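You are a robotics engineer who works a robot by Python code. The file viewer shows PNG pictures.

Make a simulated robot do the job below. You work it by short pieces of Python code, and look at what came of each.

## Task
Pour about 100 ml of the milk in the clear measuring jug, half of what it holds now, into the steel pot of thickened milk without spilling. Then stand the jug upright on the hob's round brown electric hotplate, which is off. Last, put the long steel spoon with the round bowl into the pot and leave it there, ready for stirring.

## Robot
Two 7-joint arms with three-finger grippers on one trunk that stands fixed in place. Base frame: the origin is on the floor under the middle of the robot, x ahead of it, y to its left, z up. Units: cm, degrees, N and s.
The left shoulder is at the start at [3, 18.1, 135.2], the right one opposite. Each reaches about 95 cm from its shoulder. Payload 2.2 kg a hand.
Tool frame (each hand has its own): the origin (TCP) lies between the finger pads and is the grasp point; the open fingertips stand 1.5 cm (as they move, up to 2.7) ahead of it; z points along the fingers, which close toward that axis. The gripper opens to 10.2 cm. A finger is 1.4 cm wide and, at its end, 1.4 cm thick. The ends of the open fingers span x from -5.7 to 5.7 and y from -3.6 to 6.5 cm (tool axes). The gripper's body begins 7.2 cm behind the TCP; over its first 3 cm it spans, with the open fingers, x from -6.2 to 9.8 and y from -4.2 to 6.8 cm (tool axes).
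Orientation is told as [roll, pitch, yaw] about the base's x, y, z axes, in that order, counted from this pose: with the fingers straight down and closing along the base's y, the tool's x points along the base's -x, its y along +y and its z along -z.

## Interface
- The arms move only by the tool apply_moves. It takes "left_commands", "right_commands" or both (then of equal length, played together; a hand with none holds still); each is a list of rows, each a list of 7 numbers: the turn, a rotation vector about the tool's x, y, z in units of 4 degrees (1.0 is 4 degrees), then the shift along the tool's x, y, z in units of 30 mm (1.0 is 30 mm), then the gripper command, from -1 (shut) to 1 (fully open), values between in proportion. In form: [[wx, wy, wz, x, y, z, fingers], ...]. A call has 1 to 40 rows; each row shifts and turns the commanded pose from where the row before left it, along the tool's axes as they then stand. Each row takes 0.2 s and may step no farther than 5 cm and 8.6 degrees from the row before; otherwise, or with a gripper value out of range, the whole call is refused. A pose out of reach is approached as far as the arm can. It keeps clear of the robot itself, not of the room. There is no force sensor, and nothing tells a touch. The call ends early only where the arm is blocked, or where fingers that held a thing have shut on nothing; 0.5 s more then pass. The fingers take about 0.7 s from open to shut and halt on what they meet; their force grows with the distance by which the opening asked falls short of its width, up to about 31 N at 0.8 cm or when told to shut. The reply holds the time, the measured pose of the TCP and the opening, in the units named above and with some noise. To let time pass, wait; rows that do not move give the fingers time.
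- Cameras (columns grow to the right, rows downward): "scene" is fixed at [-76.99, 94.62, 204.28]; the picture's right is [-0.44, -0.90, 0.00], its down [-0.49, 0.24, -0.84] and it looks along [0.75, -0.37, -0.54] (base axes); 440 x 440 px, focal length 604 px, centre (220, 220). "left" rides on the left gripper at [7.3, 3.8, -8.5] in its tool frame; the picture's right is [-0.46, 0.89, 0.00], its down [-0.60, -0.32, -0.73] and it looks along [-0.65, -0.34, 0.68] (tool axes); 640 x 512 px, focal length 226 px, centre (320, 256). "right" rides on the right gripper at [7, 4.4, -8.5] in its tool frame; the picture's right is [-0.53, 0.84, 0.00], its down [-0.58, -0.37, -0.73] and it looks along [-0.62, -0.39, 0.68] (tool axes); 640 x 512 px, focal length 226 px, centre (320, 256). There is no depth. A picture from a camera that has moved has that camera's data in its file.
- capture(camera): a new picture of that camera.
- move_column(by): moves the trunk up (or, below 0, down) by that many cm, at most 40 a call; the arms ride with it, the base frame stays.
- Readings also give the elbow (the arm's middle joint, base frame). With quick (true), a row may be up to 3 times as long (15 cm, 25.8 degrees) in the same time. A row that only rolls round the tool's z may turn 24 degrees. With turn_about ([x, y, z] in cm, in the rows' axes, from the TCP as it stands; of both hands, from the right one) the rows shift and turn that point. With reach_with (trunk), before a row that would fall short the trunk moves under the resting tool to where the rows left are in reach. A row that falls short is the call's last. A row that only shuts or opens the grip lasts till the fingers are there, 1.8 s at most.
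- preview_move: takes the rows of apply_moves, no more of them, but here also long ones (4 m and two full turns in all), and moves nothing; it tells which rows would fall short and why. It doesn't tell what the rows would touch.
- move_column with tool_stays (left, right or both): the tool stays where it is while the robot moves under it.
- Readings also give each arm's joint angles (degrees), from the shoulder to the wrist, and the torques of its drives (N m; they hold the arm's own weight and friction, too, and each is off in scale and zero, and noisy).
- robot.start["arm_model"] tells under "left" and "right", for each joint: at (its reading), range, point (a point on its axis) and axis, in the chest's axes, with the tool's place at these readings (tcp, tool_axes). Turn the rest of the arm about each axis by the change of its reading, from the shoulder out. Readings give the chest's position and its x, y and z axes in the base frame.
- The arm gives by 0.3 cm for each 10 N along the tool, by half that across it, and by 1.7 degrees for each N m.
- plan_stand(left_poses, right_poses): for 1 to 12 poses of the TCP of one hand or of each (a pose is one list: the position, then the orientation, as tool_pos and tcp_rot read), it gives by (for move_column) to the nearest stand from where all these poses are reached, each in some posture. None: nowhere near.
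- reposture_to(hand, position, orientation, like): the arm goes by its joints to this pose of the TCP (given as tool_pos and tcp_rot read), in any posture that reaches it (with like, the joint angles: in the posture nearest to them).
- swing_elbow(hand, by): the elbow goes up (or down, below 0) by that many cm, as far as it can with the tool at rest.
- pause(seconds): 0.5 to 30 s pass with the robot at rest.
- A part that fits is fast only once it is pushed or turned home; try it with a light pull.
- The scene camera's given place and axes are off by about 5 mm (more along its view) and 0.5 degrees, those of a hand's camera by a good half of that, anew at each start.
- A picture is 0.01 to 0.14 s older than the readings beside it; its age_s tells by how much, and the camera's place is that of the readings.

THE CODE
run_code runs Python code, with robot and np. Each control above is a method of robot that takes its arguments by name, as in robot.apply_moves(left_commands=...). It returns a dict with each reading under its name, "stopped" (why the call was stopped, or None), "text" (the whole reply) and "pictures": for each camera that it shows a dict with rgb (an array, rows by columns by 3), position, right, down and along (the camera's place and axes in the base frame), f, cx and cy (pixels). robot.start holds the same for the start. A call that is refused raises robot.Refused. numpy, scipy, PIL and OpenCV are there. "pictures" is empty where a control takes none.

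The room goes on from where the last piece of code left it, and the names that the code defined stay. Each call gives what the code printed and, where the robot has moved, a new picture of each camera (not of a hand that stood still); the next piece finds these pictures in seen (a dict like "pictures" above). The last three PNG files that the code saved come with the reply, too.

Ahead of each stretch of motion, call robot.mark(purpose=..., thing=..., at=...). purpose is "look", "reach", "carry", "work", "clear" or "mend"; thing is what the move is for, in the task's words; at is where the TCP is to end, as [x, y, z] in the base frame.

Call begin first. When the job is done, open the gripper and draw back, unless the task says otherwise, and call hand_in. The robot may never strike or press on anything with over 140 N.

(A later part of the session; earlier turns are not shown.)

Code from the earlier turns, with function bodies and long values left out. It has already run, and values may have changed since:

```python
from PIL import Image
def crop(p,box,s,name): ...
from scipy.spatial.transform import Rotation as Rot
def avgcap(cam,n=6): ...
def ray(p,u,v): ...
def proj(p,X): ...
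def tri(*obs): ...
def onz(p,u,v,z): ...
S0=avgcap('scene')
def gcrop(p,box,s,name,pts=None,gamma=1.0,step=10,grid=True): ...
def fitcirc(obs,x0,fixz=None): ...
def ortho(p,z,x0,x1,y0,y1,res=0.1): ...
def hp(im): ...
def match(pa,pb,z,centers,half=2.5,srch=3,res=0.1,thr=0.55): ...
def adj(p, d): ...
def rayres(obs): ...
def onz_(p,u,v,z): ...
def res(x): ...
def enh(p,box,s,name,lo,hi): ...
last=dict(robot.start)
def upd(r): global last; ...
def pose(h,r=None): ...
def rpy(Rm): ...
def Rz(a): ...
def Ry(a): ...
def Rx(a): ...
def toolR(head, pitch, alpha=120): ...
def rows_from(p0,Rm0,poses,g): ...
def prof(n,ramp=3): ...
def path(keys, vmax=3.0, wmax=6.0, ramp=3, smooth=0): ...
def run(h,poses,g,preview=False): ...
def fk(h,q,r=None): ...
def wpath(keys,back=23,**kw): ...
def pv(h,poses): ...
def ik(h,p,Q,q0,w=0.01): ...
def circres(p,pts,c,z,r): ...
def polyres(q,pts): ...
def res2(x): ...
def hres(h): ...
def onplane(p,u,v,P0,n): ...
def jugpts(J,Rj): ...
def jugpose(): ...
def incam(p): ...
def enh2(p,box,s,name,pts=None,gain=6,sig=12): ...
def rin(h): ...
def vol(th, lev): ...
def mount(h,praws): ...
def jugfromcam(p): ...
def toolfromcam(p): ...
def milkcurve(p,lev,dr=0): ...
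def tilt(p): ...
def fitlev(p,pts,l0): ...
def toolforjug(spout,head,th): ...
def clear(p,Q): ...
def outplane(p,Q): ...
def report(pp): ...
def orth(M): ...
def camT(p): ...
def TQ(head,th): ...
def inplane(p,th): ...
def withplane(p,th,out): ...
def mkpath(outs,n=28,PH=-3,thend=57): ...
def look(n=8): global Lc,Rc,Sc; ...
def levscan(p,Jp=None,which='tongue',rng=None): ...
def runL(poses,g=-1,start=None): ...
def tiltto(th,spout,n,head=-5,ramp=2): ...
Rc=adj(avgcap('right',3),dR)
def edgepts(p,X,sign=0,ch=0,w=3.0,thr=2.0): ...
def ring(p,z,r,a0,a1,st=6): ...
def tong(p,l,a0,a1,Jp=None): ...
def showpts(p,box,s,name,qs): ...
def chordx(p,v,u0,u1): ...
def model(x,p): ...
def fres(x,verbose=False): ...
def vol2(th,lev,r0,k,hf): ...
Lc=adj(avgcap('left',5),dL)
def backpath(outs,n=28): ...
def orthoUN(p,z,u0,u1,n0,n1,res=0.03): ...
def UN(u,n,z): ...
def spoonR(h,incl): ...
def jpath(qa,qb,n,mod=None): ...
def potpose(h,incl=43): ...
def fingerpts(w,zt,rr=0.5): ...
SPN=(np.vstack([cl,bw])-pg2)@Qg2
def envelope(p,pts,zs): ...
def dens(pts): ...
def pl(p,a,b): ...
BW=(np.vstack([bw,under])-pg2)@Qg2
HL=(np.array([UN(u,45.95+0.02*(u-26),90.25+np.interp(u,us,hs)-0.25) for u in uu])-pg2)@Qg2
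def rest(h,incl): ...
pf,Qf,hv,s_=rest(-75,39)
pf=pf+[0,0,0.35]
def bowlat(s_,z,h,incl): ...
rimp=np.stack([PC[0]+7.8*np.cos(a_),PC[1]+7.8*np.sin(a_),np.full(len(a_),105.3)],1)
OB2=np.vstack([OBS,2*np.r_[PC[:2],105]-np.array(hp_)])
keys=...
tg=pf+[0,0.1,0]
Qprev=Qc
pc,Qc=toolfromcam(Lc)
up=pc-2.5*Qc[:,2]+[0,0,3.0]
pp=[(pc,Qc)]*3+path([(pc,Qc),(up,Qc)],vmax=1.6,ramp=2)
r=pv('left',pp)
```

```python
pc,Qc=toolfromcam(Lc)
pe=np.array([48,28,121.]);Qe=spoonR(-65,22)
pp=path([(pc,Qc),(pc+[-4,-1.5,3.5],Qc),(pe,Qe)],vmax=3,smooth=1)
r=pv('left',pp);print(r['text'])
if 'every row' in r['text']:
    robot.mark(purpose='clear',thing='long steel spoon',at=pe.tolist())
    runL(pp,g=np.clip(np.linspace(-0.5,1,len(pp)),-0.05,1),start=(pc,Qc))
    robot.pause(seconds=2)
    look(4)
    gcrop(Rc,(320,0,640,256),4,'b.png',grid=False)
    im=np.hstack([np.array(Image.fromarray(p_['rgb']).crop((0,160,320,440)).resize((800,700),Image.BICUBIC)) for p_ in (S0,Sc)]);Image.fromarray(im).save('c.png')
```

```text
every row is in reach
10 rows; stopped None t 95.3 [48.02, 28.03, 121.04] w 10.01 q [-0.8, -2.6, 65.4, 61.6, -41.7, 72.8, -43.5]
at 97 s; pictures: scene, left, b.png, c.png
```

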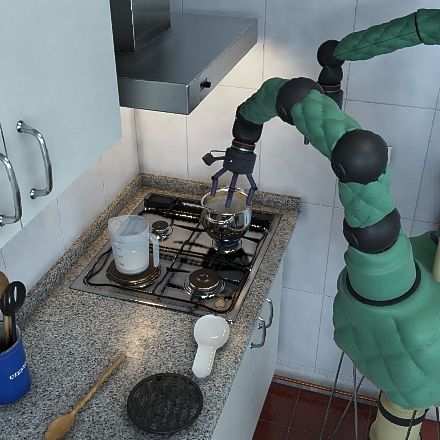

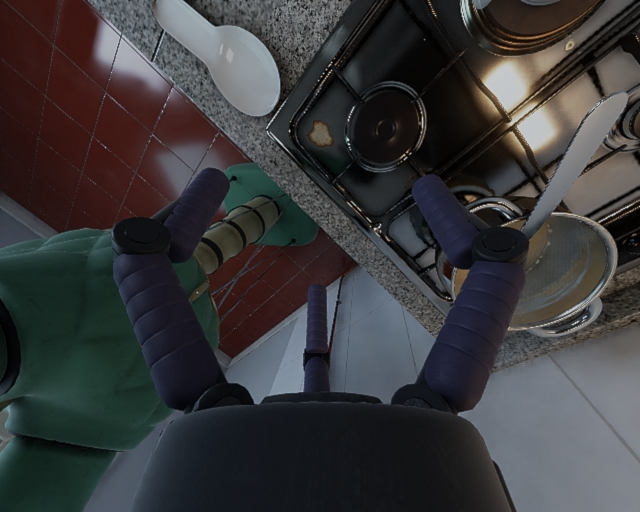

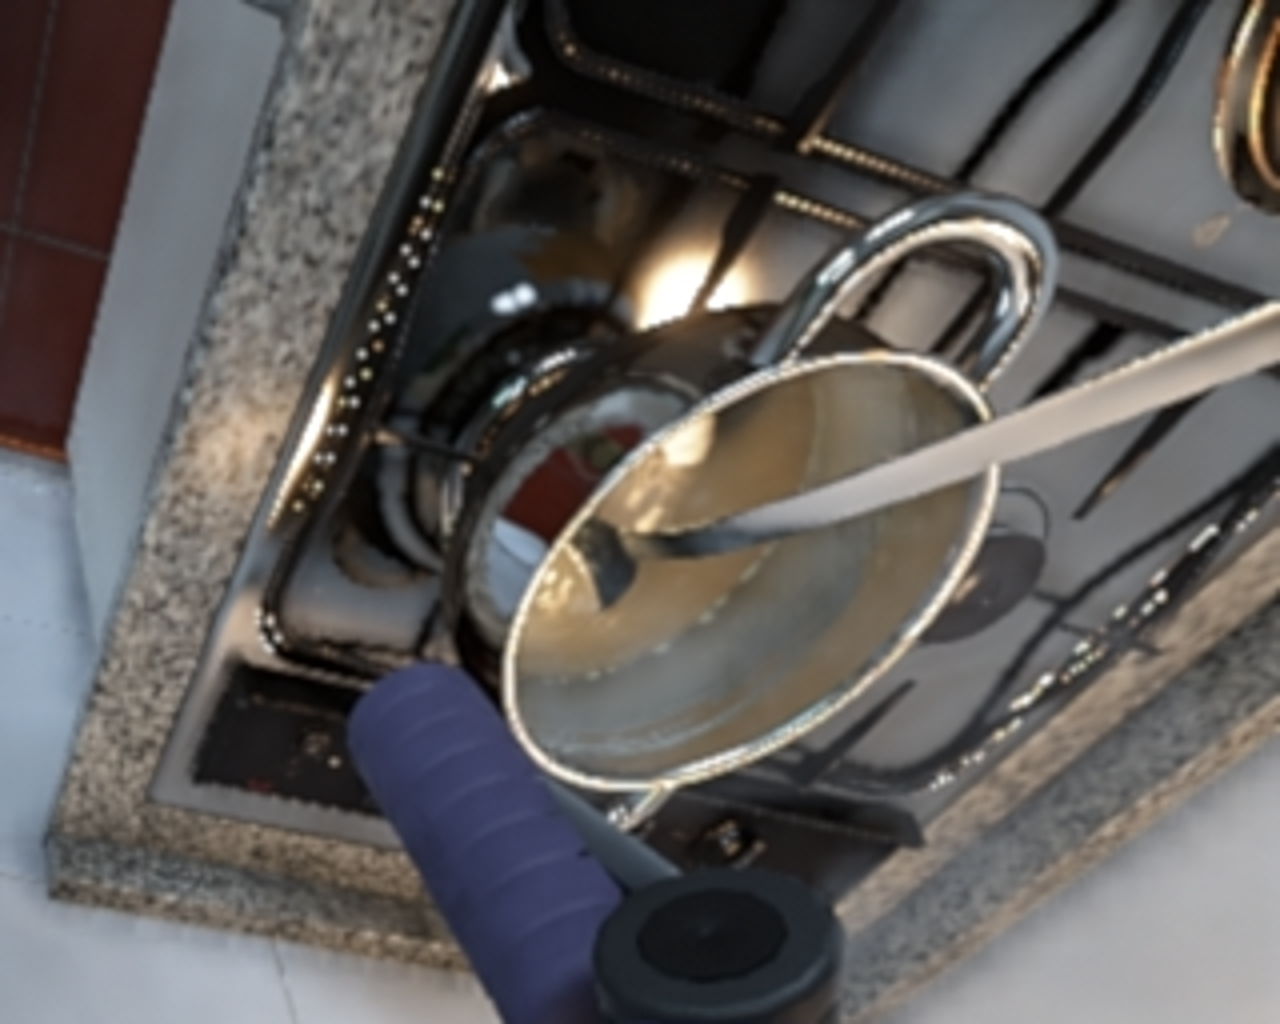

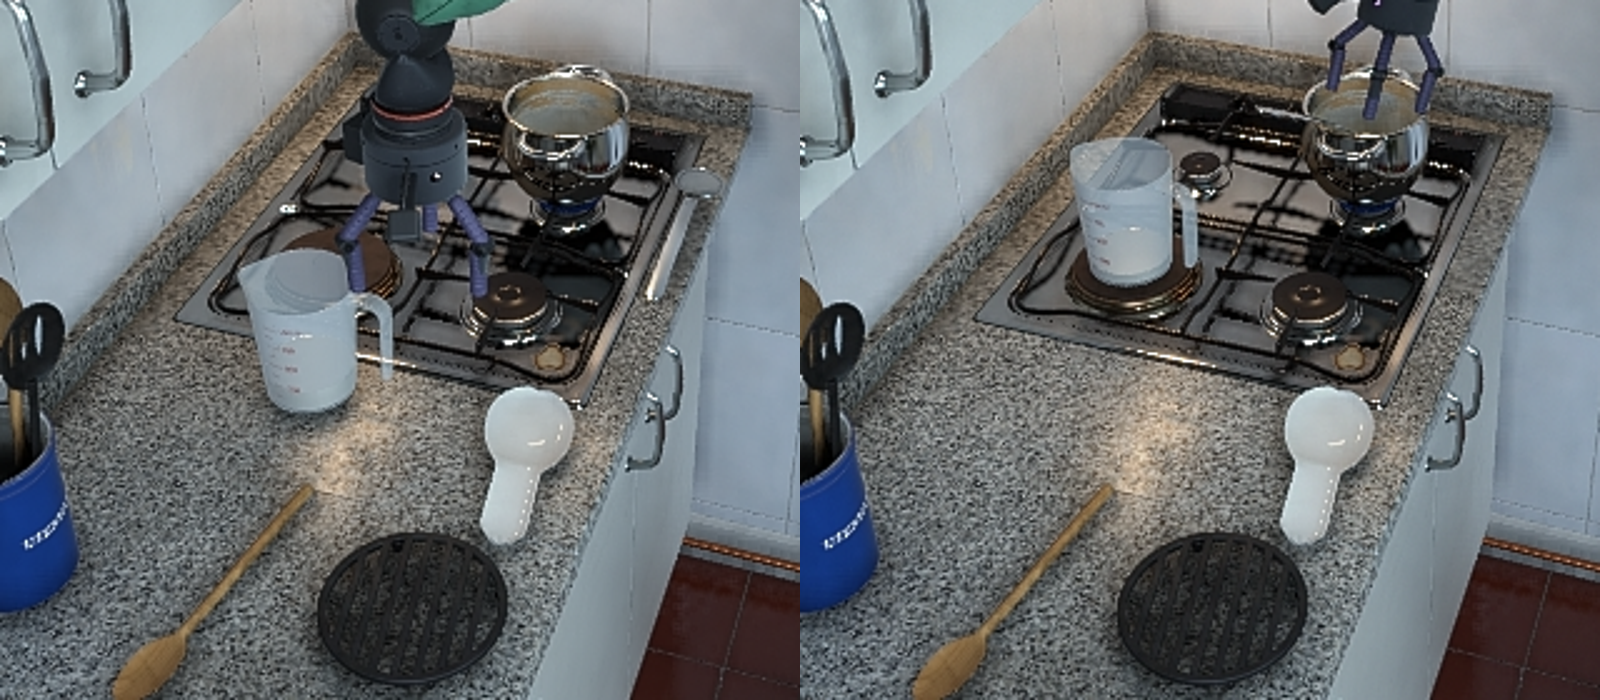

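Request:
hand_in()

```text
Handed in.
```

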